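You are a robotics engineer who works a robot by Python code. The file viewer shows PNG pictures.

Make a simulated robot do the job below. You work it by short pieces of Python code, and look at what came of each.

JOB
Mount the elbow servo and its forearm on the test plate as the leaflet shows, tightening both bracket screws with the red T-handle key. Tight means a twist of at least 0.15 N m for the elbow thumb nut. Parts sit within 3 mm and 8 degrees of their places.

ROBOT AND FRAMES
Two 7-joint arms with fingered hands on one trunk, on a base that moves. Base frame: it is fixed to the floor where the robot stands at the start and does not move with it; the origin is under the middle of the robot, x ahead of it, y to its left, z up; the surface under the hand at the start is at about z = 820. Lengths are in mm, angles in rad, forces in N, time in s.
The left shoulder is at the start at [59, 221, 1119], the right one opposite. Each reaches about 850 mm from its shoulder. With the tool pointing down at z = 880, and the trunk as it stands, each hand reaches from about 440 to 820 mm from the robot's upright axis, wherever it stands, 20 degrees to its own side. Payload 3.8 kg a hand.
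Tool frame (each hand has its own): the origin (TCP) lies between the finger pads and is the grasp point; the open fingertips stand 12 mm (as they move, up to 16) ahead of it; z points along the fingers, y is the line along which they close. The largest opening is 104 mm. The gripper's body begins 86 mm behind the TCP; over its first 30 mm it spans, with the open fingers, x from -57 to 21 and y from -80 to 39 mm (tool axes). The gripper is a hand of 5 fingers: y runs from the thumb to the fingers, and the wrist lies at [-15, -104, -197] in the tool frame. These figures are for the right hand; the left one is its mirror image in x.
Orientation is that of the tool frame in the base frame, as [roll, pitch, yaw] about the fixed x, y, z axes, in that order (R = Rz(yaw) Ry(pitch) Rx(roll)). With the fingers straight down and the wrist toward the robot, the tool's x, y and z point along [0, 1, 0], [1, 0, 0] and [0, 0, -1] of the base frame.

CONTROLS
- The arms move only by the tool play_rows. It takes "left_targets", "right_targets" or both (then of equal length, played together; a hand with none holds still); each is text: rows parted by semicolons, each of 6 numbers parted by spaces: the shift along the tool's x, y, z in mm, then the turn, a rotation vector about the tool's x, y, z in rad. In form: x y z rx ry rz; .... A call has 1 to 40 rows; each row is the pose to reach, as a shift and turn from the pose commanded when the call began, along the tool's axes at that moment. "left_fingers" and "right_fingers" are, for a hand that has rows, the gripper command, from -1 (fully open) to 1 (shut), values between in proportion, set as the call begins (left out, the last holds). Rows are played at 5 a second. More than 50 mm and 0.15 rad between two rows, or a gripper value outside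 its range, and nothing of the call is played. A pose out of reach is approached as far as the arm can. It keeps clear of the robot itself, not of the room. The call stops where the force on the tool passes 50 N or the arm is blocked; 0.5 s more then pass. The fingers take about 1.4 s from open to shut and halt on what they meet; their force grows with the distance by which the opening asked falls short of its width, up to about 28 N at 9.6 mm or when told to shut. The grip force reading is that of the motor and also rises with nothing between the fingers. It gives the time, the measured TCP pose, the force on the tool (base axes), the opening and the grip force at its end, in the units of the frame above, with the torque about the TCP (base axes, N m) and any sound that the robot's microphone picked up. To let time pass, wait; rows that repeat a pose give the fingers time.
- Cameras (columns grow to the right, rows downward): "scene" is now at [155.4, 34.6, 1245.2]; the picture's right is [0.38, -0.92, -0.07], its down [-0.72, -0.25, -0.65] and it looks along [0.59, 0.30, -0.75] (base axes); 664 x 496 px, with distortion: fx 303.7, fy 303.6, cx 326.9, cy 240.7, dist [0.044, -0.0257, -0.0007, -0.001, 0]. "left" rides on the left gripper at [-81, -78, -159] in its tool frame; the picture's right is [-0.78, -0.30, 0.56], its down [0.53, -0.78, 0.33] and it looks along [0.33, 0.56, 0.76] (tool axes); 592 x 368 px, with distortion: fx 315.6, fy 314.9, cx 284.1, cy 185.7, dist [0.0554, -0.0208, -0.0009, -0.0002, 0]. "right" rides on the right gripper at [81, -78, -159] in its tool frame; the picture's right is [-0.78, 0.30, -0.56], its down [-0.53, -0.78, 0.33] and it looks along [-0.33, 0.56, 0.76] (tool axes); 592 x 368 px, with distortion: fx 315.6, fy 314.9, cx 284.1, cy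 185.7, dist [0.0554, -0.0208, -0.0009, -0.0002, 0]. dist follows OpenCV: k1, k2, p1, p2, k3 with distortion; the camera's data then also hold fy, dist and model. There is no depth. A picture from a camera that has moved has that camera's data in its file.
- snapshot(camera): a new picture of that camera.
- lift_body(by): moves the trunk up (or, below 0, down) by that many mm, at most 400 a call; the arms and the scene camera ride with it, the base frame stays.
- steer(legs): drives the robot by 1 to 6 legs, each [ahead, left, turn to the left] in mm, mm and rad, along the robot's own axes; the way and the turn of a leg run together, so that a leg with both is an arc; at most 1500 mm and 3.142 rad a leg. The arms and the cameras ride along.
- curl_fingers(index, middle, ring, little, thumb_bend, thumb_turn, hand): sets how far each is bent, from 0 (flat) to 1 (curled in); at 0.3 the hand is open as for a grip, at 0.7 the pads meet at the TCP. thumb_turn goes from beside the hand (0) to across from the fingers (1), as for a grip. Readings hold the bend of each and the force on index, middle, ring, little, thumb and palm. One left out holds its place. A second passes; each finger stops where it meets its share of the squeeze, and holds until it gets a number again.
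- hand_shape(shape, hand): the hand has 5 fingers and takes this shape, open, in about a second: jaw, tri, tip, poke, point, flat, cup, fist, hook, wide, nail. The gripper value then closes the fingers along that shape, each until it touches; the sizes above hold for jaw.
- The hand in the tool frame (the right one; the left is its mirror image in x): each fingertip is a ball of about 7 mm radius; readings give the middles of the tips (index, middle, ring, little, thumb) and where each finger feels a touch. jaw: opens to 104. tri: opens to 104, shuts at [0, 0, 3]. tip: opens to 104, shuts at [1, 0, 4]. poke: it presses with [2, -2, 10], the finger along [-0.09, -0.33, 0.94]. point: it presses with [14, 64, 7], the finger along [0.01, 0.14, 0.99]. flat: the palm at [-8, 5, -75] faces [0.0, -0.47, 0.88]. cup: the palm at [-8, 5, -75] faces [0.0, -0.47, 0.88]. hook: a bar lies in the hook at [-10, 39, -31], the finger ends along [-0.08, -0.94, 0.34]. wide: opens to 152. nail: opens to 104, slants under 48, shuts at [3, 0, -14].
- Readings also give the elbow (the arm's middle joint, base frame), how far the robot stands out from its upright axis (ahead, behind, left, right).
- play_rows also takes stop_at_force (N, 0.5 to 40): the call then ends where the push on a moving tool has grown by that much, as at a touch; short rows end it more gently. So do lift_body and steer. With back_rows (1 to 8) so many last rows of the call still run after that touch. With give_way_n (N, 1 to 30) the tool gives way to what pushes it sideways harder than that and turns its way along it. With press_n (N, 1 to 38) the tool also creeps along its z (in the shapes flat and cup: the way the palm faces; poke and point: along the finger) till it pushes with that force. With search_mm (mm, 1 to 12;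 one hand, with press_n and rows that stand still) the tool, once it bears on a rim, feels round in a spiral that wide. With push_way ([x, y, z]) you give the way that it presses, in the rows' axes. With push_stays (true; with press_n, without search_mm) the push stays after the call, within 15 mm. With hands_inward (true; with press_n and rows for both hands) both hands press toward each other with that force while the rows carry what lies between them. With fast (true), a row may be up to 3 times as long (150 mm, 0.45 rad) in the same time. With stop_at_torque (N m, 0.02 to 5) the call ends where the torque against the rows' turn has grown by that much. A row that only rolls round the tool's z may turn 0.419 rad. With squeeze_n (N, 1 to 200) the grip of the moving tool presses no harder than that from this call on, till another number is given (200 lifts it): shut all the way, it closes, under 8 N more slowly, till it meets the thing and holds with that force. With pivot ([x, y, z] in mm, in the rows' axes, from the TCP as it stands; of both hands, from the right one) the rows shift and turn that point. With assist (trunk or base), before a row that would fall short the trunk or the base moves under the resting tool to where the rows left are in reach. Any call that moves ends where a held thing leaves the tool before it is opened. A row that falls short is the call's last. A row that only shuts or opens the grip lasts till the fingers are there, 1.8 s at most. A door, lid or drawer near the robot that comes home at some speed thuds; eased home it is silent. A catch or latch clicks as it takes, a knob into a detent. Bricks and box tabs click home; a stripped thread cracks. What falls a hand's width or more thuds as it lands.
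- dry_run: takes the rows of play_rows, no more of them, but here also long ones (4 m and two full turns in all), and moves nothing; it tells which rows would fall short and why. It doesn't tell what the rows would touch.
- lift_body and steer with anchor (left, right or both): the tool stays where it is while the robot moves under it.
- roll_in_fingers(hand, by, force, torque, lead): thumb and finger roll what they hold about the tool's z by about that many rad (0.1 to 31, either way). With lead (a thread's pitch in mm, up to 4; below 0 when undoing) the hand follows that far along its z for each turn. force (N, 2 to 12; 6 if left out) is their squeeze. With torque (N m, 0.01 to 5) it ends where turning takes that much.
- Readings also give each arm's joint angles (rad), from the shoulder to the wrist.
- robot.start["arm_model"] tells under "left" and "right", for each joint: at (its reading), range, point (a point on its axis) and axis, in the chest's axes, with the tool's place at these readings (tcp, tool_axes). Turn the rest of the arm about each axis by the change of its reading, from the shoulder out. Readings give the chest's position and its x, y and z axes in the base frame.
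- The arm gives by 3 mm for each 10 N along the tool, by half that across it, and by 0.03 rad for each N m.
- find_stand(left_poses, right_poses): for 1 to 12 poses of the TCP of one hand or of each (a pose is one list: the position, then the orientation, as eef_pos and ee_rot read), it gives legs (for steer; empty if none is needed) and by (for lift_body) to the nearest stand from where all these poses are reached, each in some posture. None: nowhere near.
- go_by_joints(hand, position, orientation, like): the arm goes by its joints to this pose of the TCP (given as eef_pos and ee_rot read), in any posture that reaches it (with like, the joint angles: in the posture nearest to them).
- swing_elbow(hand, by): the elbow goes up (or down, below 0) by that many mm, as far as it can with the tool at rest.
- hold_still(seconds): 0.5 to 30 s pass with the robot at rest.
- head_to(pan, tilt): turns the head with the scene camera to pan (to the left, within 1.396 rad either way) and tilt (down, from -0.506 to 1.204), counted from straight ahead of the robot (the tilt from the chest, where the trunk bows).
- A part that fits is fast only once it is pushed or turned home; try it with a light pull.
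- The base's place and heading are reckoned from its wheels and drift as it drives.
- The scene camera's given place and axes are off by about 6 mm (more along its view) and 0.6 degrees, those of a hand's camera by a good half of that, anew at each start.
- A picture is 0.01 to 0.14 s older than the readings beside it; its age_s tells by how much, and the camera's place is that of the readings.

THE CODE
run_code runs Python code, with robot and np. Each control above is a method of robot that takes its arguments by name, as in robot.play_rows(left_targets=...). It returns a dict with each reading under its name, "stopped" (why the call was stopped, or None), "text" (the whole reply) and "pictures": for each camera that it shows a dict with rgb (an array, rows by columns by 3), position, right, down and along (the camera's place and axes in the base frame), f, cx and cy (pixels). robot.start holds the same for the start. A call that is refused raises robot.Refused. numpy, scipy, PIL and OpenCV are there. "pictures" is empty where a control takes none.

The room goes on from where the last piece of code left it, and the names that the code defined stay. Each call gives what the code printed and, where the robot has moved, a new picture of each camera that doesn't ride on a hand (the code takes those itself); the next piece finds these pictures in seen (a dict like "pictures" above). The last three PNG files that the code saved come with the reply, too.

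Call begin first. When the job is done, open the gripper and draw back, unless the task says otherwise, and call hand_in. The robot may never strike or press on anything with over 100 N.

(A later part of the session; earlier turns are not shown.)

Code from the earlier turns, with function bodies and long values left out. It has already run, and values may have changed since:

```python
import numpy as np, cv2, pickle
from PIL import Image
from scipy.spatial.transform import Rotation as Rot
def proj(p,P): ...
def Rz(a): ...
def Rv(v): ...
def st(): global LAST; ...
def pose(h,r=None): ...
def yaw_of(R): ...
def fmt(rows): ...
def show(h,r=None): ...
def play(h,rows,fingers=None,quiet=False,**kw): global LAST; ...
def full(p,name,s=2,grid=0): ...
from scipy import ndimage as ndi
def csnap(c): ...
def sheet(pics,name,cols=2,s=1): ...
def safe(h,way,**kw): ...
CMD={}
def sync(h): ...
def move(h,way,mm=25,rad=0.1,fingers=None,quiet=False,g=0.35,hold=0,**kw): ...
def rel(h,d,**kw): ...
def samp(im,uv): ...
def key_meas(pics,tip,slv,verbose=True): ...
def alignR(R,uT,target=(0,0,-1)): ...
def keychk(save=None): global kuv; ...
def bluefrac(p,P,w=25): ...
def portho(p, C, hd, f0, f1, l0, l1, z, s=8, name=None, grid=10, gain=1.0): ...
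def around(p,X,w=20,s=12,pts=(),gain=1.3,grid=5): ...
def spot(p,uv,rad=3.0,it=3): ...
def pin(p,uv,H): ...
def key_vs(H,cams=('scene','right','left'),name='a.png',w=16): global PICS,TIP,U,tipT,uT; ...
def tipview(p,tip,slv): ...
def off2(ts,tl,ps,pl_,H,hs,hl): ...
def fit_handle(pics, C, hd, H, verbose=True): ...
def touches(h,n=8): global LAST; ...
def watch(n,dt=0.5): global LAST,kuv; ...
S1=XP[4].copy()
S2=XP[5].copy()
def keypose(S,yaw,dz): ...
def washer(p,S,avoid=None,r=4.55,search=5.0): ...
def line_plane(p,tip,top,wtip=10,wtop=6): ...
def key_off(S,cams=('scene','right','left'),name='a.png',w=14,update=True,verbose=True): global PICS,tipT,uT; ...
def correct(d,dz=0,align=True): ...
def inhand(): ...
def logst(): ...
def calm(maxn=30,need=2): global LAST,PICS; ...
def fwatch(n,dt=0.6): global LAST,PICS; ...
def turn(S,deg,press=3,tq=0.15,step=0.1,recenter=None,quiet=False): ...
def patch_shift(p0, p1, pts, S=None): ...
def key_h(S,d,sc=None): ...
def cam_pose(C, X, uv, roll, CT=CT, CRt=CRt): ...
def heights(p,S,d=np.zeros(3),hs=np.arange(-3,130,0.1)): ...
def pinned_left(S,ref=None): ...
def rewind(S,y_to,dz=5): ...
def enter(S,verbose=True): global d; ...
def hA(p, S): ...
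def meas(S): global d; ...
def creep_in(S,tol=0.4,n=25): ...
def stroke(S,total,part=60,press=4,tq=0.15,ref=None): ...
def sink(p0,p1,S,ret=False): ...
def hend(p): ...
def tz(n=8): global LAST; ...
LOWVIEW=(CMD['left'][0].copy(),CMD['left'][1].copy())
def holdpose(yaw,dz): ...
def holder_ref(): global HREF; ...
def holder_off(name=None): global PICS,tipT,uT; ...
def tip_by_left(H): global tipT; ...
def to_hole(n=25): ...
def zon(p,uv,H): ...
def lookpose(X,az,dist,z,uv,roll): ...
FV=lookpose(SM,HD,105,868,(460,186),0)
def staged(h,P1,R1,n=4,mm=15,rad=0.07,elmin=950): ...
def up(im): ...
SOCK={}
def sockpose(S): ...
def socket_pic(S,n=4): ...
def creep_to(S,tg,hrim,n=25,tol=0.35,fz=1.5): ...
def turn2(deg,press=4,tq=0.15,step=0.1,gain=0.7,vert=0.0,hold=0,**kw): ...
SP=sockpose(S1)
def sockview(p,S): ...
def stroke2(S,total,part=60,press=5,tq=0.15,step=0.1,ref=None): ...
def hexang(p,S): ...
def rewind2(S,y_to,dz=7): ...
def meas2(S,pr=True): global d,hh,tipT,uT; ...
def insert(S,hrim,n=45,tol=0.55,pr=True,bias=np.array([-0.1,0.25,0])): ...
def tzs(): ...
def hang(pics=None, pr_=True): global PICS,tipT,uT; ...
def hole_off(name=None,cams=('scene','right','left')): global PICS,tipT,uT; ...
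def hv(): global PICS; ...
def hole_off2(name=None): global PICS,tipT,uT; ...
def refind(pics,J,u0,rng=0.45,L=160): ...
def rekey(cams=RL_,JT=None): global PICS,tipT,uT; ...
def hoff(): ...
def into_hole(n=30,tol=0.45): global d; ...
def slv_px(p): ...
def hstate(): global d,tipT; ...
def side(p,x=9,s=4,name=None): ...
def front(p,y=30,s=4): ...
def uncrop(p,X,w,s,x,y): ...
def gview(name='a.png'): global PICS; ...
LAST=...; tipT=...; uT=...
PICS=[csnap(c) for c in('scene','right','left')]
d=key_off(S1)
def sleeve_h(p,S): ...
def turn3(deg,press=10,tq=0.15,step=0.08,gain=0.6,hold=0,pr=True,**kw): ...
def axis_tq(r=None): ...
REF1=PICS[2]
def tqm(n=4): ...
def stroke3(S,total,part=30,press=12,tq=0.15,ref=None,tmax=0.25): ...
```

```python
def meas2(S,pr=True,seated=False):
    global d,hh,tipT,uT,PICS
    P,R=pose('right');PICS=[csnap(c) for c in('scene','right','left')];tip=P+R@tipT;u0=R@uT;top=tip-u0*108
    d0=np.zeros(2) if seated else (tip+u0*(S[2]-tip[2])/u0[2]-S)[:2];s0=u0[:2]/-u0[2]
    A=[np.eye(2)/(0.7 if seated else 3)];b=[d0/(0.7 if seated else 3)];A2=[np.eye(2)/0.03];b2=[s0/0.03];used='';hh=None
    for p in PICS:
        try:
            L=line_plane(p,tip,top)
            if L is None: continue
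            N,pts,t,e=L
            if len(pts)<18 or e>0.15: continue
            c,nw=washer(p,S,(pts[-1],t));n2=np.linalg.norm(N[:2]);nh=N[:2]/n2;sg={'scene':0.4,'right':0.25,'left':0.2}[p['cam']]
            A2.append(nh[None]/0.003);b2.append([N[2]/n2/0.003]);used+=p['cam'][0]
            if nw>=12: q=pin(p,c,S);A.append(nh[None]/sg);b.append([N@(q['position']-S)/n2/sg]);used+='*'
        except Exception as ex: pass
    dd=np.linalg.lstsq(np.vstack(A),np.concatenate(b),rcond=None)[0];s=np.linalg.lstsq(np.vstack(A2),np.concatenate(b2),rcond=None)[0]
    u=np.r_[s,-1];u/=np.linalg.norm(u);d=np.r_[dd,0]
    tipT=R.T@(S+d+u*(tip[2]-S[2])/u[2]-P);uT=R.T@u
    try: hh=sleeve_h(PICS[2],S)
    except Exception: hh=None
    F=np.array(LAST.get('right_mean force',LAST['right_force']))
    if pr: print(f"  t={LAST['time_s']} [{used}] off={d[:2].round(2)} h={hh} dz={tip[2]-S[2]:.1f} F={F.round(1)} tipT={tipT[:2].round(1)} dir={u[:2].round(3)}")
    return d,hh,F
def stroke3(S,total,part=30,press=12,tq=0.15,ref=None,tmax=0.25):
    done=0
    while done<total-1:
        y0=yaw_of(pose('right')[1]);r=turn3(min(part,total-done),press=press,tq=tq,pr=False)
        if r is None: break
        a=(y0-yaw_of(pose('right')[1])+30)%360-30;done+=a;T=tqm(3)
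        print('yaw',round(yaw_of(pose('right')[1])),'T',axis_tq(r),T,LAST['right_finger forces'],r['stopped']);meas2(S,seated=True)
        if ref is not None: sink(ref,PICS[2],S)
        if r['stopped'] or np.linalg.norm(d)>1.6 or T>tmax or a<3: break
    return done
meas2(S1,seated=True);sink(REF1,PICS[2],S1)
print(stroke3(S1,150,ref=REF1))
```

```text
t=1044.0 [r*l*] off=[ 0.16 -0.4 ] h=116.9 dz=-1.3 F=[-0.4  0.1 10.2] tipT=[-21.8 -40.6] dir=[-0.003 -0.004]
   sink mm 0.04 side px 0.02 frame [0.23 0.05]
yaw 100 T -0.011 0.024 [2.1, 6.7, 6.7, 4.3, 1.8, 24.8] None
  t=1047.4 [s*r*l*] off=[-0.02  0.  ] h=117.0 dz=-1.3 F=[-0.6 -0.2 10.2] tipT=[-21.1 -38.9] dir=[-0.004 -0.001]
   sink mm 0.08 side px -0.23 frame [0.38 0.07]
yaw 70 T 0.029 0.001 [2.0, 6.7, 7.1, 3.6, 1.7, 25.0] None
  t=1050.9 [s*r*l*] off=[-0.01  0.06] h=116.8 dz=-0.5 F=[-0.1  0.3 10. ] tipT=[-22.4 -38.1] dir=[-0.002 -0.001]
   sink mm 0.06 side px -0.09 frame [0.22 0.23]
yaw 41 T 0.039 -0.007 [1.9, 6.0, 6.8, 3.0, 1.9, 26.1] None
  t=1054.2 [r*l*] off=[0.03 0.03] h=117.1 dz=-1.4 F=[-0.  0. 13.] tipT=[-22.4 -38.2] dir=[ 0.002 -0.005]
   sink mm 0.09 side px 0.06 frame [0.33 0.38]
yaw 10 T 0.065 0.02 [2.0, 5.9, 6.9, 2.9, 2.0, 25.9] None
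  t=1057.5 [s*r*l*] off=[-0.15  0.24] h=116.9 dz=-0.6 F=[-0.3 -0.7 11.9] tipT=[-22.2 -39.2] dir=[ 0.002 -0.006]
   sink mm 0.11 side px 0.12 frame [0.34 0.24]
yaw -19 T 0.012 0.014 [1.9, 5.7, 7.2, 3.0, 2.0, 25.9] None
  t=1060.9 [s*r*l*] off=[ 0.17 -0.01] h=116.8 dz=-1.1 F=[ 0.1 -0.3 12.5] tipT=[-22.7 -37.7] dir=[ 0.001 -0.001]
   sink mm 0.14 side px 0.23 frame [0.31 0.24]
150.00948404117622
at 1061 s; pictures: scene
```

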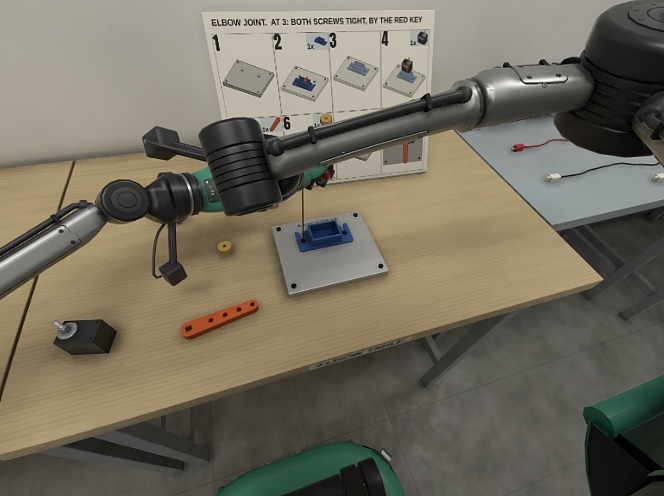

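```python
def rewind2(S,y_to,dz=7):
    sync('right');rel('right',[0,0,dz+4],mm=4,quiet=True)
    P0,Ra=CMD['right'];y0=yaw_of(Ra);y0=y0+360 if y0<-120 else y0
    H=P0+Ra@tipT;tot=y_to-y0;n=int(np.ceil(abs(tot)/110))
    for k in range(n):
        way=[]
        for a in np.linspace(tot*k/n,tot*(k+1)/n,19)[1:]:
            Ri=Rz(np.radians(a))@Ra;way.append((H-Ri@tipT,Ri))
        r=move('right',way,mm=25,rad=0.14,quiet=True,g=0,hold=1)
        if r['stopped']: print(r['stopped']);break
    show('right')
def insert(S,hrim,n=45,tol=0.55,pr=True,bias=np.array([0.0,0.0,0])):
    for i in range(n):
        st();d,h,F=meas2(S,pr);e=d-bias;ne=np.linalg.norm(e)
        P,R=pose('right');hp=(P+R@tipT)[2]-S[2]+116.5
        if h is None or abs(h-hp)>4: h=hp
        if F[2]>1.5 and ne<0.95: return i
        if (ne>1.1 and h<hrim+0.6) or F[2]>1.5: correct(e*0,float(np.clip(hrim+2.2-h,2,6)),align=False)
        elif h>hrim+5: correct(e*0.7,-min(12,h-hrim-3),align=True)
        elif ne>tol and h>hrim+0.2: correct(e*0.55,0.0 if h<hrim+2.5 else -1.0,align=False)
        else: correct(e*0,-float(np.clip((h-hrim)+1.5,1.5,3.5)),align=False)
    return None
rewind2(S1,190)
print(insert(S1,119.0,n=25))
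```

```text
[right] t=1070.2 P=[471.9  -0.3 930.4] yaw=-170.6 tilt=15.3 F=[-0.2, -0.4, 0.4] T=[0.02, 0.03, -0.04] w=0.3 ff=[2.7, 4.6, 7.7, 5.2, 1.9, 14.2] el=[402.9, -194.4, 1162.5] stop=None
  t=1070.7 [s*r*l*] off=[0.25 0.05] h=120.9 dz=3.4 F=[-0.2 -0.2 -0.5] tipT=[-22.8 -38.9] dir=[0.01  0.003]
  t=1071.7 [s*r*l*] off=[ 0.62 -0.1 ] h=118.4 dz=1.0 F=[0.3 0.2 2.6] tipT=[-24.1 -38.1] dir=[0.009 0.002]
1
at 1072 s; pictures: scene
```

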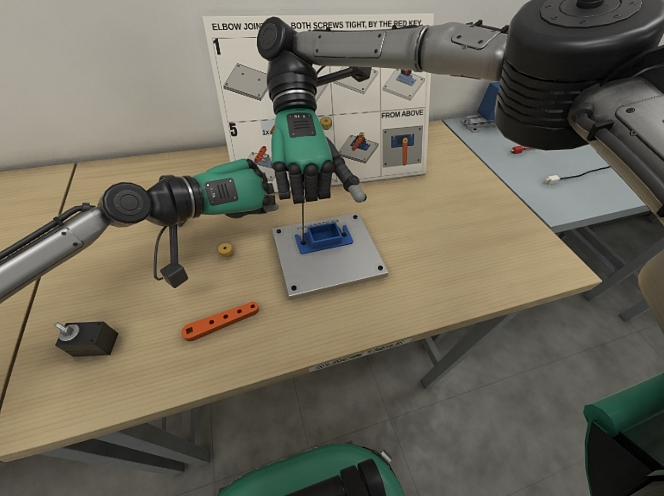

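```python
def insert(S,hrim,n=45,tol=0.45,pr=True,bias=np.array([-0.1,0.0,0])):
    for i in range(n):
        st();d,h,F=meas2(S,pr);e=d-bias;ne=np.linalg.norm(e)
        P,R=pose('right');hp=(P+R@tipT)[2]-S[2]+117.5
        if h is None or abs(h-hp)>4: h=hp
        if F[2]>1.5 and ne<0.95 and h<hrim-1.2: return i
        if (ne>1.1 and h<hrim+0.6) or F[2]>1.5: correct(e*0.5,float(np.clip(hrim+2.0-h,2,6)),align=False)
        elif h>hrim+5: correct(e*0.7,-min(12,h-hrim-3),align=True)
        elif ne>tol and h>hrim-0.3: correct(e*0.6,0.0 if h<hrim+2.5 else -1.0,align=False)
        else: correct(e*0,-float(np.clip((h-hrim)+1.5,1.5,3.5)),align=False)
    return None
k=insert(S1,119.0,n=25);print(k)
if k is not None:
    turn3(0,press=16,tq=None,hold=3,pr=False);st();meas2(S1,seated=True);sink(REF1,PICS[2],S1);REF2=PICS[2]
    print(stroke3(S1,220,press=16,ref=REF2))
```

```text
t=1072.2 [s*r*l*] off=[0.37 0.28] h=118.5 dz=0.9 F=[-0.1 -0.5  2.7] tipT=[-23.1 -39.6] dir=[0.013 0.004]
  t=1073.3 [s*r*l*] off=[2.66 0.66] h=119.9 dz=2.1 F=[-0.   0.2 -0.2] tipT=[-23.5 -40.5] dir=[0.024 0.006]
  t=1074.3 [s*r*l*] off=[ 1.25 -0.6 ] h=120.5 dz=3.7 F=[0.6 0.  0.3] tipT=[-22.2 -41.8] dir=[0.025 0.008]
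  t=1075.3 [s*r*l*] off=[0.2  0.82] h=120.5 dz=2.6 F=[-0.2 -0.  -0. ] tipT=[-23.3 -40.8] dir=[0.022 0.009]
  t=1076.3 [s*r*l*] off=[ 0.72 -0.45] h=119.6 dz=2.5 F=[-0.1  0.  -0.1] tipT=[-22.8 -40.8] dir=[0.024 0.007]
  t=1077.3 [s*r*l*] off=[ 0.09 -0.31] h=120.4 dz=3.2 F=[-0.2  0.1 -0.2] tipT=[-23.1 -41.8] dir=[0.025 0.006]
  t=1078.3 [s*r*l*] off=[ 0.24 -0.29] h=117.7 dz=1.2 F=[-0.6  0.1 -0.3] tipT=[-22.7 -41.1] dir=[0.026 0.004]
  t=1079.5 [s*r*l*] off=[ 0.15 -0.69] h=116.9 dz=0.6 F=[0.4 0.6 2.4] tipT=[-22.7 -40.6] dir=[0.023 0.01 ]
7
  t=1081.3 [s*r*l*] off=[-0.17 -0.47] h=117.3 dz=-1.0 F=[-0.3 -1.5 15.7] tipT=[-23.  -40.1] dir=[0.011 0.009]
   sink mm 0.15 side px 0.02 frame [0.21 0.89]
yaw 160 T 0.029 0.033 [2.2, 6.3, 8.3, 7.4, 2.0, 31.9] None
  t=1084.6 [s*r*l*] off=[-0.54  0.39] h=117.6 dz=-0.4 F=[ 0.1 -0.9 14.8] tipT=[-23.6 -40.7] dir=[ 0.011 -0.004]
   sink mm 0.06 side px -0.06 frame [ 0.24 -0.18]
yaw 130 T 0.01 0.007 [2.1, 6.4, 8.3, 7.8, 2.1, 32.1] None
  t=1087.9 [r*l*] off=[ 0.22 -0.52] h=117.1 dz=-2.3 F=[-1.  -0.4 14.4] tipT=[-22.6 -40.8] dir=[ 0.005 -0.009]
   sink mm 0.05 side px -0.09 frame [ 0.31 -0.2 ]
yaw 100 T -0.029 0.011 [2.0, 6.3, 8.1, 7.7, 2.3, 33.3] None
  t=1091.4 [s*r*l*] off=[0.   0.36] h=117.5 dz=-1.8 F=[-1.5  0.4 16.2] tipT=[-22.8 -39.4] dir=[-0.    -0.004]
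   sink mm 0.08 side px -0.23 frame [0.44 0.01]
yaw 70 T 0.029 0.006 [2.0, 6.2, 7.9, 6.2, 2.3, 31.0] None
  t=1094.8 [s*r*l*] off=[0.15 0.27] h=117.3 dz=-2.6 F=[-1.4  0.9 15. ] tipT=[-23.1 -40.1] dir=[ 0.    -0.008]
   sink mm 0.02 side px -0.14 frame [0.26 0.  ]
yaw 40 T 0.02 0.027 [1.9, 5.8, 8.5, 6.1, 2.1, 31.8] None
  t=1098.1 [r*l*] off=[ 0.19 -0.05] h=117.2 dz=-2.2 F=[-0.2  1.5 15.9] tipT=[-23.6 -39.6] dir=[-0.002 -0.012]
   sink mm 0.03 side px 0.0 frame [ 0.25 -0.17]
yaw 10 T 0.037 0.02 [1.9, 5.8, 8.3, 6.3, 2.0, 32.8] None
  t=1101.4 [r*l*] off=[ 0.16 -0.09] h=117.3 dz=-1.0 F=[ 0.2  0.5 16.5] tipT=[-23.  -39.1] dir=[-0.01   0.002]
   sink mm 0.07 side px 0.06 frame [ 0.28 -0.25]
yaw -20 T 0.013 -0.004 [1.8, 5.6, 8.5, 6.2, 1.9, 32.6] None
  t=1104.7 [s*r*l*] off=[0.12 0.09] h=117.0 dz=-2.5 F=[ 0.2  0.3 16.1] tipT=[-21.9 -39.2] dir=[-0.005 -0.004]
   sink mm 0.06 side px 0.09 frame [ 0.25 -0.21]
yaw -31 T 0.024 0.022 [1.8, 5.7, 8.2, 6.4, 1.8, 32.9] None
  t=1107.3 [s*r*l*] off=[ 0.17 -0.09] h=116.8 dz=-1.4 F=[ 0.6 -0.  17. ] tipT=[-22.1 -38.9] dir=[ 0.001 -0.005]
   sink mm 0.06 side px 0.13 frame [ 0.2  -0.27]
220.24402972496824
at 1107 s; pictures: scene
```

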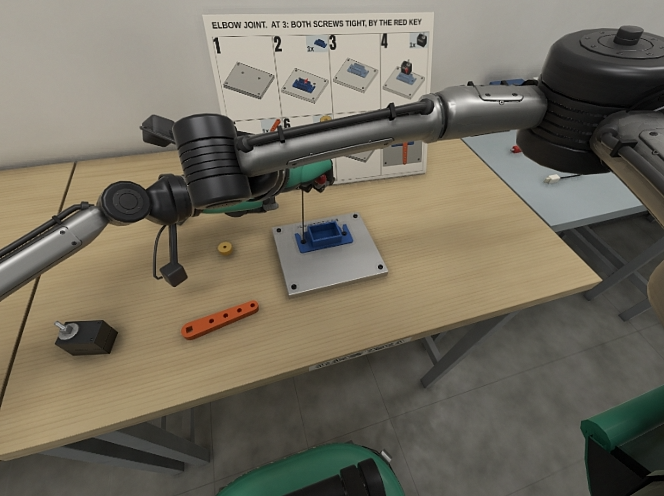

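```python
def avgpic(c='left',n=4):
    ps=[csnap(c) for i in range(n)];q=dict(ps[-1]);q['rgb']=np.mean([p['rgb'].astype(float) for p in ps],0);return q
def wprofile(p,S):
    c,_=washer(p,S);q=pin(p,c,S);F=2*p['rgb'][...,2].astype(float)-p['rgb'][...,0];o=[]
    v=(S-q['position'])[:2];a0=np.arctan2(v[1],v[0])
    for a in a0+np.radians([75,90,105,-105,-90,-75]):
        rr=np.arange(3.4,6.4,0.05);X=S+rr[:,None]*[np.cos(a),np.sin(a),0];f=samp(F,proj(q,X));lo=f[:8].mean();hi=f[-8:].mean()
        o.append(rr[-1]-0.05*np.clip((f-lo)/(hi-lo),0,1).sum())
    return np.array(o),q
rewind2(S1,190)
k=insert(S1,119.0,n=25,pr=False);print(k)
turn3(0,press=14,tq=None,hold=3,pr=False);st();meas2(S1,seated=True)
outs=[];W=[]
for i in range(14):
    p=avgpic();w,q=wprofile(p,S1);W.append(w);print(round(yaw_of(pose('right')[1]),1),w.round(2),(w[:3]+w[3:]).round(2))
    q['rgb']=np.clip(q['rgb'],0,255).astype(np.uint8);outs.append(portho(q,S1,-60,-7,7,-7,7,S1[2],18,grid=0,gain=1.8))
    turn3(5,press=14,pr=False,gain=0.3);st()
sheet(outs,'a.png',7)
```

```text
[right] t=1120.6 P=[474.8   2.  928. ] yaw=-170.0 tilt=15.6 F=[0.4, 0.0, -1.6] T=[-0.02, -0.02, -0.02] w=0.0 ff=[2.9, 6.4, 9.0, 6.4, 1.4, 18.1] el=[397.9, -183.3, 1167.2] stop=None
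16
  t=1139.4 [s*r*l*] off=[ 0.26 -0.24] h=116.7 dz=-1.5 F=[-0.3 -1.  14. ] tipT=[-21.5 -44.6] dir=[0.023 0.006]
-170.0 [4.78 5.02 5.19 4.99 4.91 4.9 ] [ 9.76  9.93 10.08]
-174.9 [4.76 5.07 5.13 4.96 4.93 4.91] [ 9.72 10.   10.04]
-179.9 [4.63 5.   5.14 4.99 4.95 4.89] [ 9.62  9.95 10.03]
175.3 [4.7  5.01 5.19 4.82 4.75 4.87] [ 9.52  9.76 10.06]
170.2 [4.5  4.97 5.13 4.99 4.94 4.91] [ 9.5   9.91 10.05]
165.2 [4.43 4.94 5.11 4.96 4.89 4.89] [ 9.38  9.83 10.  ]
160.2 [4.61 5.06 5.16 5.01 4.95 4.92] [ 9.63 10.01 10.07]
155.1 [4.72 5.06 5.21 4.99 4.89 4.95] [ 9.71  9.95 10.16]
150.1 [4.72 4.97 5.13 4.98 4.89 4.92] [ 9.7   9.86 10.05]
145.0 [4.44 5.   5.18 4.94 4.85 4.85] [ 9.37  9.85 10.02]
140.4 [4.76 4.95 5.08 4.98 4.86 4.91] [9.74 9.81 9.99]
135.3 [4.66 5.   5.16 4.93 4.86 4.89] [ 9.59  9.86 10.04]
130.0 [4.69 4.98 5.14 4.92 4.83 4.9 ] [ 9.61  9.82 10.04]
125.2 [4.59 5.05 5.16 5.02 4.92 4.92] [ 9.61  9.97 10.08]
at 1160 s; pictures: scene, a.png
```

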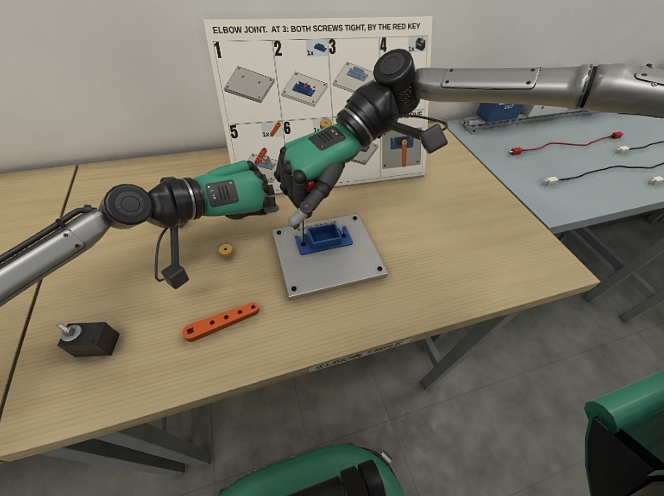

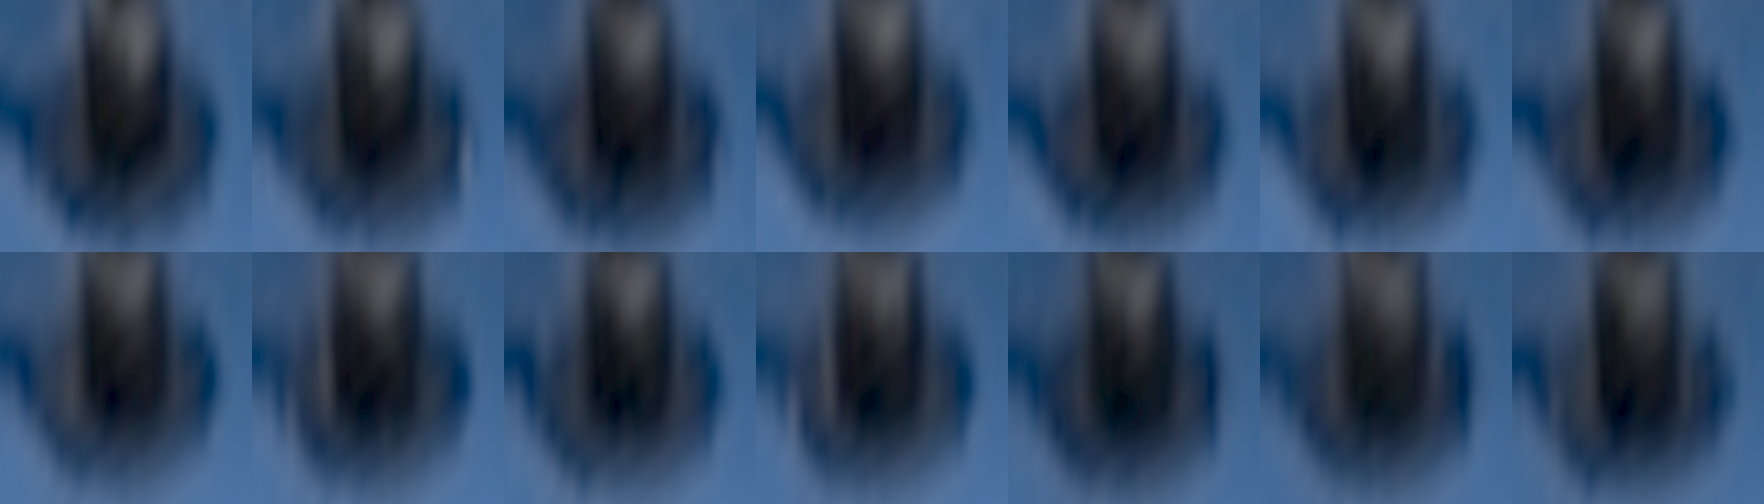

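```python
Y=np.array([cv2.cvtColor(o,cv2.COLOR_RGB2GRAY).astype(float) for o in outs])
ref=Y.mean(0);Z=[]
for y in Y:
    M=np.eye(2,3,dtype=np.float32);_,M=cv2.findTransformECC(ref.astype(np.float32),y.astype(np.float32),M,cv2.MOTION_TRANSLATION)
    Z.append(cv2.warpAffine(y,M,y.shape[::-1],flags=cv2.INTER_LINEAR+cv2.WARP_INVERSE_MAP,borderMode=cv2.BORDER_REPLICATE))
Z=np.array(Z);k=np.arange(14)*5.;yy,xx=np.mgrid[:252,:252];rr=np.hypot(yy-126,xx-126)/18;m=(rr>3.8)&(rr<5.8)&(yy>90)
maps=[]
for per in (12,15,18,22,26,30,36,45,60):
    A=np.c_[np.ones(14),k,np.cos(2*np.pi*k/per),np.sin(2*np.pi*k/per)];c=np.linalg.lstsq(A,Z.reshape(14,-1),rcond=None)[0];amp=np.hypot(c[2],c[3]).reshape(252,252)
    print(per,np.sqrt((amp[m]**2).mean()).round(2));maps.append(np.repeat(np.clip(amp*50,0,255).astype(np.uint8)[...,None],3,2))
sheet(maps,'a.png',5)
```

```text
12 2.46
15 1.6
18 1.75
22 1.8
26 2.21
30 1.95
36 1.99
45 2.6
60 2.87
at 1160 s; pictures: a.png
```

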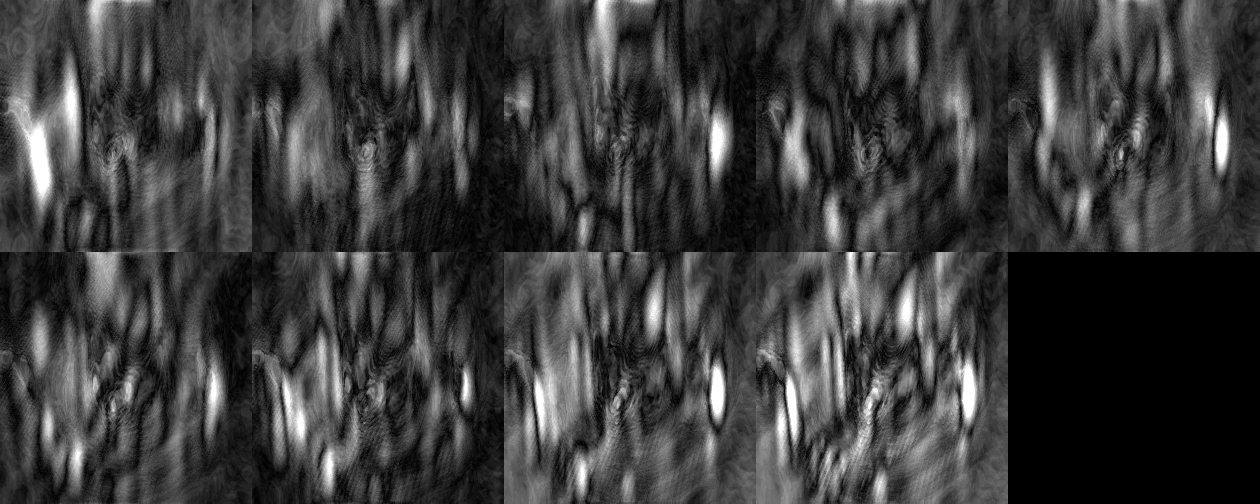

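```python
sync('right');rel('right',[0,0,60],mm=6,quiet=True)
safe('right',[(CMD['right'][0]+[10,-170,20],None)],mm=15)
sync('left')
safe('left',[(LOWVIEW[0]+[0,10,35],LOWVIEW[1])],mm=12)
staged('left',SP[0]+[0,0,25],SP[1],n=4,elmin=890)
staged('left',SP[0],SP[1],n=1,elmin=880)
pS=socket_pic(S1);SOCK['S1c']=pS;print(hexang(pS,S1))
staged('left',SP[0]+[0,0,25],SP[1],n=1,elmin=880)
staged('left',*FV,n=3,elmin=870)
pF=socket_pic(S1)
sheet([sockview(SOCK['S1b'],S1),sockview(pS,S1),sockview(SOCK['S2'],S2)],'a.png',3)
sheet([up(around(pF,S+[0,0,1],26,14,gain=1.8,grid=0)) for S in (S1,S2)],'b.png',2);full(pF,'c.png')
```

```text
[right] t=1165.1 P=[ 471.4 -145.5  998.7] yaw=119.9 tilt=18.5 F=[0.8, -0.2, -1.1] T=[-0.04, 0.0, 0.0] w=0.0 ff=[2.8, 5.8, 9.9, 7.8, 1.8, 21.6] el=[284.2, -435.3, 1156.1] stop=None
   > right_touch: [[11.3, 17.9, -67.9], [-9.6, 1.0, -69.9], [-27.6, -2.0, -69.6], [-42.7, -1.8, -69.1], [23.3, 10.9, -70.0]]
   > right joints allow a turn about the tool's z of: [4.363, -1.745]
[left] t=1166.4 P=[562.6 101.3 904.9] yaw=-90.5 tilt=50.2 F=[-0.3, 0.9, 0.6] T=[0.02, -0.02, -0.04] w=0.1 ff=[0.0, 0.0, 0.0, 0.0, 0.1, 0.0] el=[150.2, 425.0, 997.1] stop=None
   > right_touch: [[11.0, 18.3, -68.5], [-10.0, 1.1, -70.9], [-27.3, -2.4, -68.4], [-43.2, -2.6, -68.9], [23.1, 11.2, -69.2]]
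   > left joints allow a turn about the tool's z of: [4.189, -0.349]
   [570.6, 104.4, 902.2] el [146.8, 416.1, 989.8] [1.018, 0.59, -1.127, 1.777, 0.817, -0.473, -0.599] None
   [579.0, 107.8, 898.9] el [147.8, 371.8, 943.8] [0.852, 0.424, -0.974, 1.81, 0.305, -0.756, -0.29] None
   [586.0, 111.1, 895.5] el [162.1, 325.6, 923.4] [0.801, 0.243, -0.949, 1.756, -0.045, -1.007, -0.105] None
   [593.5, 113.5, 894.3] el [181.7, 279.0, 922.8] [0.813, 0.072, -0.962, 1.618, -0.307, -1.222, 0.045] None
   [595.1, 113.9, 866.6] el [170.8, 273.4, 917.7] [0.784, 0.075, -0.977, 1.574, -0.344, -1.166, 0.084] None
(np.float64(-21.0), np.float64(0.055), np.float64(1.06))
   [593.8, 115.2, 894.7] el [180.8, 276.4, 925.5] [0.812, 0.068, -0.953, 1.618, -0.3, -1.223, 0.031] None
   [583.9, 89.4, 898.3] el [172.2, 277.0, 916.2] [0.782, 0.084, -1.045, 1.658, -0.452, -1.175, 0.127] None
   [572.5, 65.9, 902.8] el [160.3, 272.3, 912.2] [0.749, 0.086, -1.122, 1.676, -0.625, -1.129, 0.209] None
   [562.0, 41.4, 908.7] el [154.3, 268.1, 904.5] [0.724, 0.082, -1.194, 1.667, -0.808, -1.089, 0.309] None
at 1183 s; pictures: scene, a.png, b.png, c.png
```

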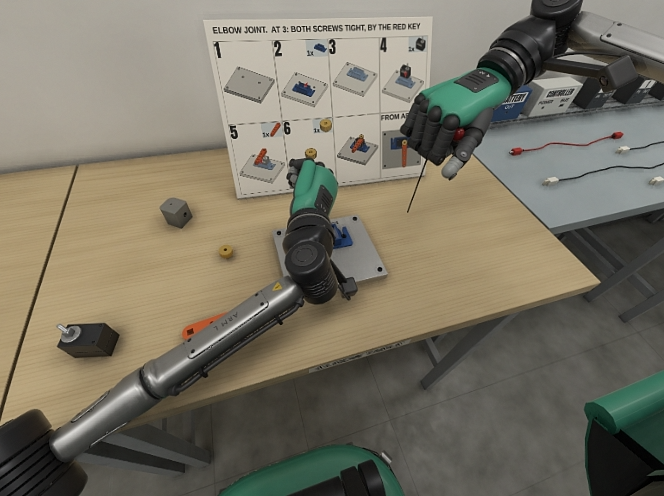

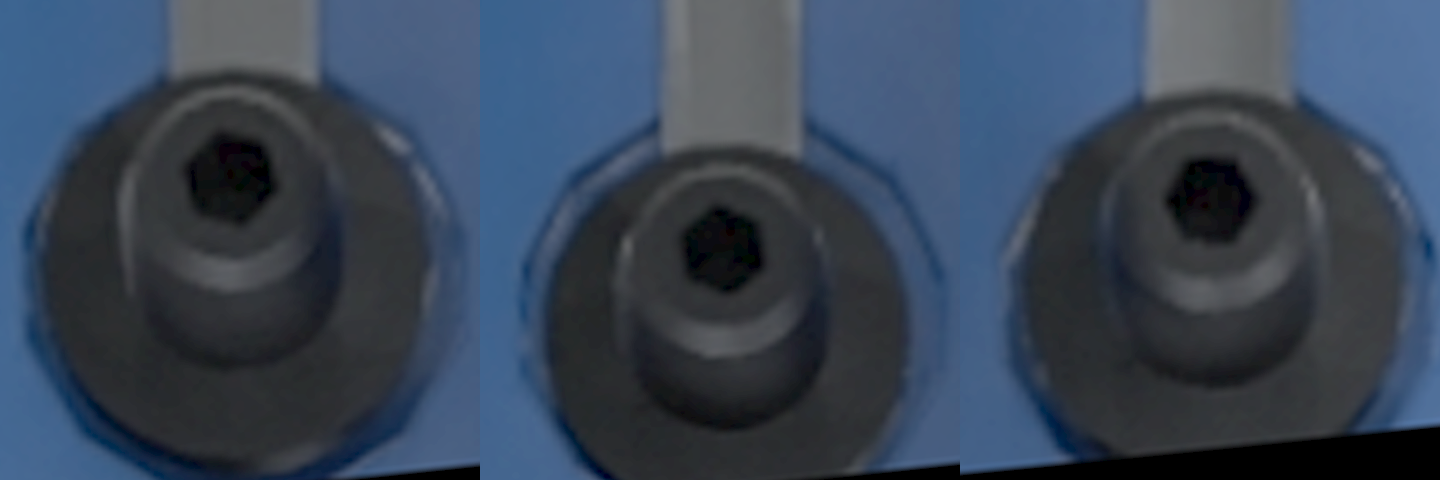

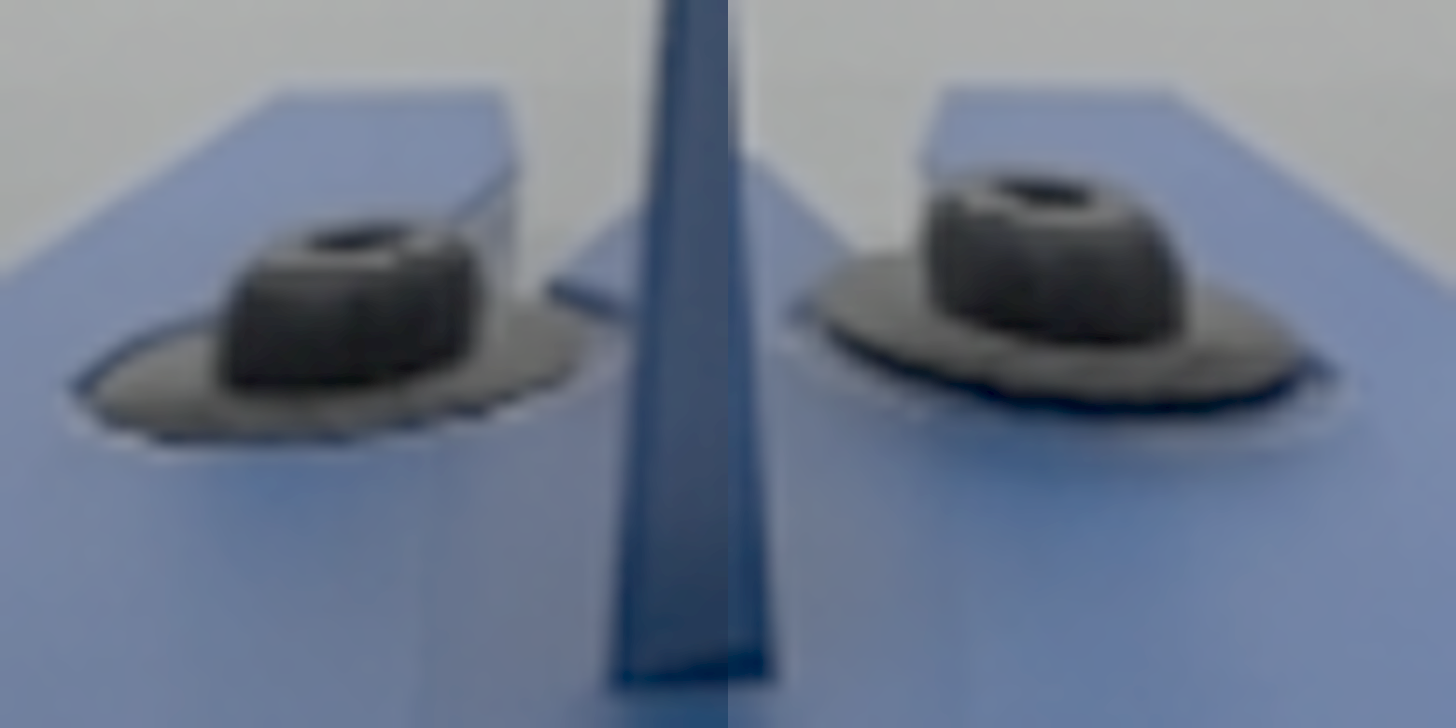

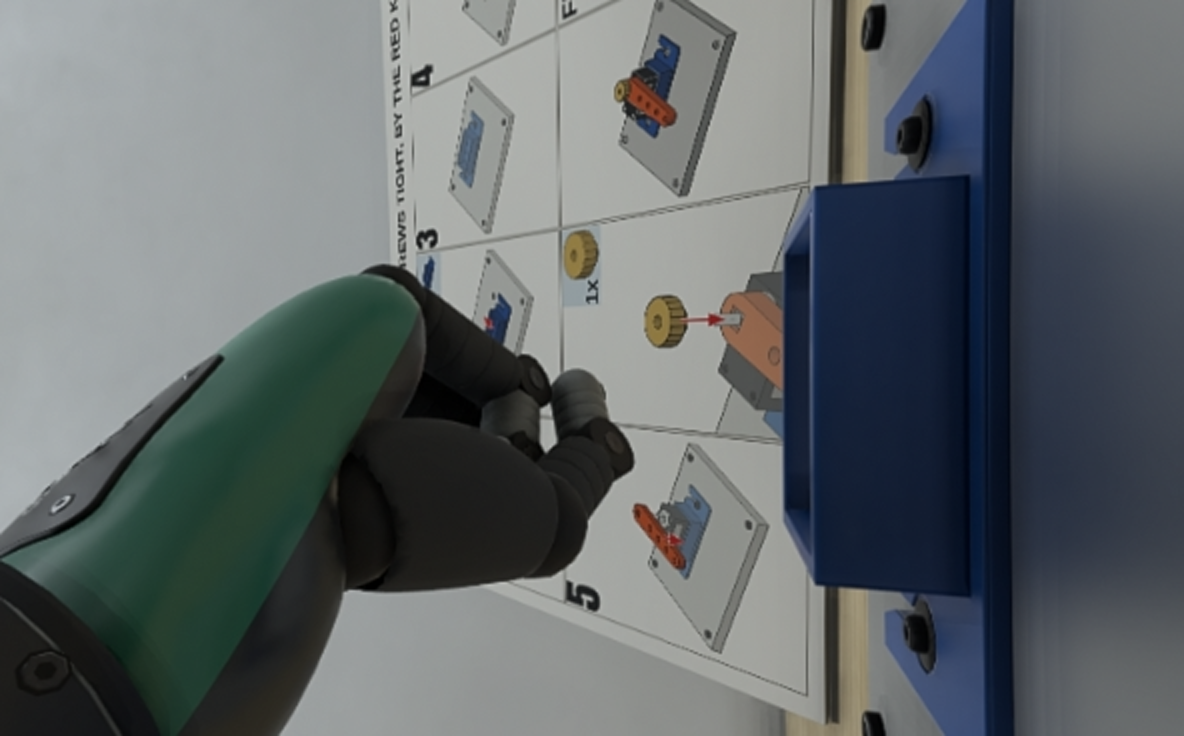

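```python
FVP={'a':pF}
staged('left',SP[0]+[0,0,25],SP[1],n=3,elmin=870)
staged('left',LOWVIEW[0]+[0,10,35],LOWVIEW[1],n=4,elmin=890)
staged('left',*LOWVIEW,n=1,elmin=900)
sync('right')
Pk,Rk=keypose(S1,140,55);safe('right',[(Pk,Rk)],mm=15,rad=0.08)
Pk,Rk=keypose(S1,190,14);safe('right',[(Pk,Rk)],mm=15,rad=0.08)
k=insert(S1,118.5,n=30);print(k)
if k is not None:
    turn3(0,press=12,tq=None,hold=3,pr=False);st();meas2(S1,seated=True);REF2=PICS[2]
    print(stroke3(S1,225,part=45,press=12,ref=REF2))
```

```text
[574.3, 66.5, 902.3] el [160.9, 269.5, 909.7] [0.74, 0.082, -1.112, 1.674, -0.63, -1.122, 0.208] None
   [584.2, 88.1, 898.2] el [165.3, 270.6, 915.5] [0.768, 0.077, -1.035, 1.656, -0.464, -1.164, 0.115] None
   [592.7, 113.6, 893.1] el [177.5, 275.8, 922.4] [0.803, 0.068, -0.955, 1.62, -0.314, -1.215, 0.037] None
   [587.0, 109.4, 896.7] el [161.4, 319.6, 922.3] [0.794, 0.239, -0.942, 1.756, -0.049, -1.004, -0.112] None
   [576.9, 108.7, 898.5] el [146.6, 370.5, 943.0] [0.836, 0.415, -0.963, 1.813, 0.295, -0.761, -0.302] None
   [571.5, 104.8, 902.8] el [147.6, 415.2, 985.2] [0.997, 0.581, -1.108, 1.777, 0.806, -0.48, -0.609] None
   [563.1, 101.2, 904.9] el [158.4, 435.5, 1024.3] [1.175, 0.658, -1.285, 1.665, 1.817, -0.368, -1.515] None
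   [562.8, 90.6, 868.1] el [156.5, 423.7, 1006.7] [1.108, 0.614, -1.29, 1.616, 1.838, -0.335, -1.607] None
[right] t=1197.5 P=[458.2  17.3 982.8] yaw=139.7 tilt=18.2 F=[0.4, -0.2, -0.9] T=[-0.04, -0.01, 0.02] w=0.0 ff=[2.8, 5.8, 10.0, 7.7, 1.8, 21.4] el=[379.3, -316.0, 1151.2] stop=None
   > right_touch: [[10.9, 18.1, -67.4], [-9.8, 1.1, -70.2], [-28.2, -1.9, -68.8], [-43.5, -2.0, -69.0], [23.6, 10.5, -70.4]]
   > right joints allow a turn about the tool's z of: [4.712, -1.571]
[right] t=1200.2 P=[469.   -1.7 942.6] yaw=-170.2 tilt=18.5 F=[0.1, -0.2, -0.8] T=[-0.01, 0.01, -0.04] w=0.0 ff=[2.9, 5.5, 10.0, 7.6, 1.7, 20.7] el=[396.2, -169.6, 1190.7] stop=None
   > right_touch: [[11.4, 18.2, -68.4], [-9.9, 1.6, -69.7], [-26.3, -2.0, -68.8], [-43.2, -2.3, -69.2], [22.6, 11.4, -69.6]]
   > right joints allow a turn about the tool's z of: [5.411, -0.349]
  t=1200.7 [s*r*l*] off=[-1.56  0.74] h=132.6 dz=14.5 F=[-0.2  0.3 -0.2] tipT=[-24.3 -45.1] dir=[-0.006  0.005]
  t=1202.4 [s*r*l*] off=[-0.17  0.06] h=120.7 dz=2.4 F=[ 0.2 -0.  -0.2] tipT=[-23.8 -45.7] dir=[ 0.002 -0.004]
  t=1203.6 [s*r*l*] off=[-0.48 -0.27] h=118.6 dz=-1.1 F=[ 0.4 -0.1  3.1] tipT=[-23.1 -44.1] dir=[-0.006 -0.003]
  t=1204.8 [s*r*l*] off=[0.95 0.6 ] h=119.1 dz=0.9 F=[-0.4 -0.1 -0.5] tipT=[-24.2 -45. ] dir=[ 0.006 -0.002]
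  t=1205.6 [s*r*l*] off=[1.05 0.45] h=118.9 dz=0.9 F=[-0.1  0.1 -0.2] tipT=[-24.1 -45.1] dir=[ 0.008 -0.004]
  t=1206.8 [s*r*l*] off=[ 0.9  -1.13] h=121.2 dz=3.7 F=[ 0.2  0.  -0.8] tipT=[-22.7 -45.7] dir=[ 0.008 -0.003]
  t=1207.7 [s*r*l*] off=[-0.36  0.81] h=120.5 dz=2.4 F=[-0.3 -0.3 -0.6] tipT=[-23.  -44.7] dir=[0.003 0.003]
  t=1208.9 [s*r*l*] off=[ 0.31 -0.42] h=119.5 dz=2.3 F=[-0.3 -0.4 -0.4] tipT=[-22.3 -45.2] dir=[ 0.012 -0.009]
  t=1209.6 [s*r*l*] off=[ 0.33 -0.78] h=119.6 dz=2.4 F=[-0.1 -0.2 -0.3] tipT=[-21.9 -45.1] dir=[ 0.013 -0.009]
  t=1210.5 [s*r*l*] off=[-0.71 -0.43] h=119.4 dz=1.3 F=[-0.2  0.  -0. ] tipT=[-23.6 -45.6] dir=[ 0.01  -0.005]
  t=1211.4 [s*r*l*] off=[-0.38  1.  ] h=120.4 dz=1.7 F=[ 0.1 -0.1 -0. ] tipT=[-23.6 -45.6] dir=[ 0.009 -0.005]
  t=1212.2 [s*r*l*] off=[-0.37  1.05] h=120.5 dz=1.8 F=[-0.1  0.3 -0.8] tipT=[-23.6 -45.6] dir=[ 0.009 -0.004]
  t=1213.1 [s*r*l*] off=[-0.2   0.22] h=120.5 dz=2.5 F=[-0.3 -0.1 -0.3] tipT=[-23.1 -45.7] dir=[ 0.009 -0.004]
  t=1214.5 [s*r*l*] off=[ 0.31 -0.79] h=116.5 dz=-1.5 F=[0.6 0.2 0.5] tipT=[-22.8 -47. ] dir=[ 0.013 -0.007]
  t=1215.6 [s*r*l*] off=[ 0.54 -0.54] h=116.6 dz=-1.9 F=[0.1 0.1 3.8] tipT=[-22.5 -47.7] dir=[ 0.014 -0.006]
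14
  t=1217.4 [s*r*l*] off=[ 0.29 -0.47] h=115.8 dz=-1.6 F=[-0.4 -1.4 11.5] tipT=[-22.5 -46. ] dir=[ 0.006 -0.006]
yaw 145 T 0.024 0.025 [2.6, 5.8, 8.0, 7.6, 2.0, 29.3] None
  t=1221.4 [s*r*l*] off=[ 0.29 -0.39] h=115.8 dz=-2.4 F=[-0.7 -0.4 12. ] tipT=[-22.3 -46.6] dir=[ 0.008 -0.009]
   sink mm 0.07 side px -0.08 frame [0.2  0.11]
yaw 100 T 0.006 0.021 [2.6, 5.8, 8.0, 7.2, 1.9, 29.3] None
  t=1225.3 [s*r*l*] off=[ 0.27 -0.34] h=115.7 dz=-1.1 F=[-0.8  0.1 11.6] tipT=[-22.7 -47.9] dir=[ 0.003 -0.009]
   sink mm 0.05 side px -0.1 frame [ 0.3  -0.12]
   > right hand out of reach, approached as far as the arm can: row 7 (row 7: joint 3 at its end (1 is at the shoulder); short by 1.0 mm and 0.052 rad)
yaw 71 T 0.028 0.043 [2.4, 5.9, 11.2, 7.1, 1.9, 30.9] None
  t=1228.7 [s*r*l*] off=[-0.03 -0.34] h=116.0 dz=-2.0 F=[-1.1  0.5  9.8] tipT=[-20.7 -47.4] dir=[-0.007 -0.001]
   sink mm -0.02 side px 0.03 frame [ 0.09 -0.1 ]
   > right hand out of reach, approached as far as the arm can: row 1 (row 1: joint 3 at its end (1 is at the shoulder); short by 2.0 mm and 0.07 rad)
yaw 71 T 0.013 0.016 [2.4, 5.9, 11.2, 7.0, 2.0, 31.1] None
  t=1230.7 [s*r*l*] off=[ 0.1  -0.29] h=116.0 dz=-2.0 F=[-0.7  0.8 10.3] tipT=[-20.9 -47.4] dir=[-0.008 -0.002]
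   sink mm 0.0 side px 0.02 frame [ 0.06 -0.13]
118.67135439431603
at 1231 s; pictures: scene
```

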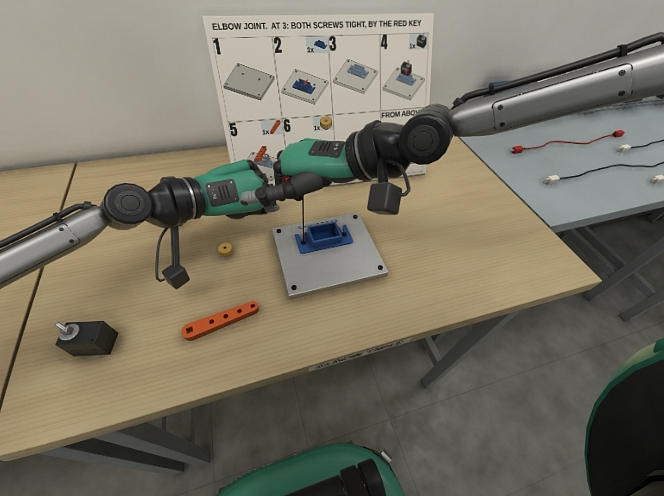

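```python
print(LAST['right_joint angles'],LAST['right_elbow'])
sync('right');rel('right',[0,0,12],mm=4,quiet=True)
LAST=robot.swing_elbow(hand='right',by=-90);print(LAST['right_joint angles'],LAST['right_elbow']);show('right')
rewind2(S1,185,dz=-4);print(LAST['right_joint angles'])
k=insert(S1,118.0,n=30,pr=False);print(k);meas2(S1)
if k is not None:
    turn3(0,press=12,tq=None,hold=3,pr=False);st();meas2(S1,seated=True)
    print(stroke3(S1,220,part=55,press=12,ref=REF2));print(LAST['right_joint angles'],LAST['right_elbow'])
```

```text
[2.421, 0.944, -2.567, 2.157, 2.016, -0.072, -0.283] [322.7, -375.6, 1246.0]
[1.836, 1.183, -1.874, 2.164, 1.536, -0.414, -0.007] [311.2, -411.9, 1147.6]
[right] t=1233.2 P=[471.8  44.  933. ] yaw=71.0 tilt=18.8 F=[-0.8, 0.9, -1.1] T=[-0.01, 0.04, -0.02] w=0.0 ff=[2.7, 6.0, 9.8, 7.4, 1.9, 22.2] el=[311.2, -411.9, 1147.6] stop=None
[right] t=1241.5 P=[465.5  -0.1 932.1] yaw=-175.3 tilt=19.0 F=[0.1, -0.7, 0.6] T=[0.01, -0.01, -0.02] w=0.0 ff=[2.8, 5.7, 9.5, 7.3, 1.5, 20.2] el=[402.6, -192.8, 1165.9] stop=None
[1.827, 0.339, -2.0, 1.011, 2.564, -2.012, -2.276]
None
  t=1271.4 [s*r*l*] off=[-0.9   0.54] h=120.6 dz=3.5 F=[-1.1 -0.5  0.5] tipT=[-22.7 -51.5] dir=[ 0.026 -0.004]
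at 1271 s; pictures: scene
```

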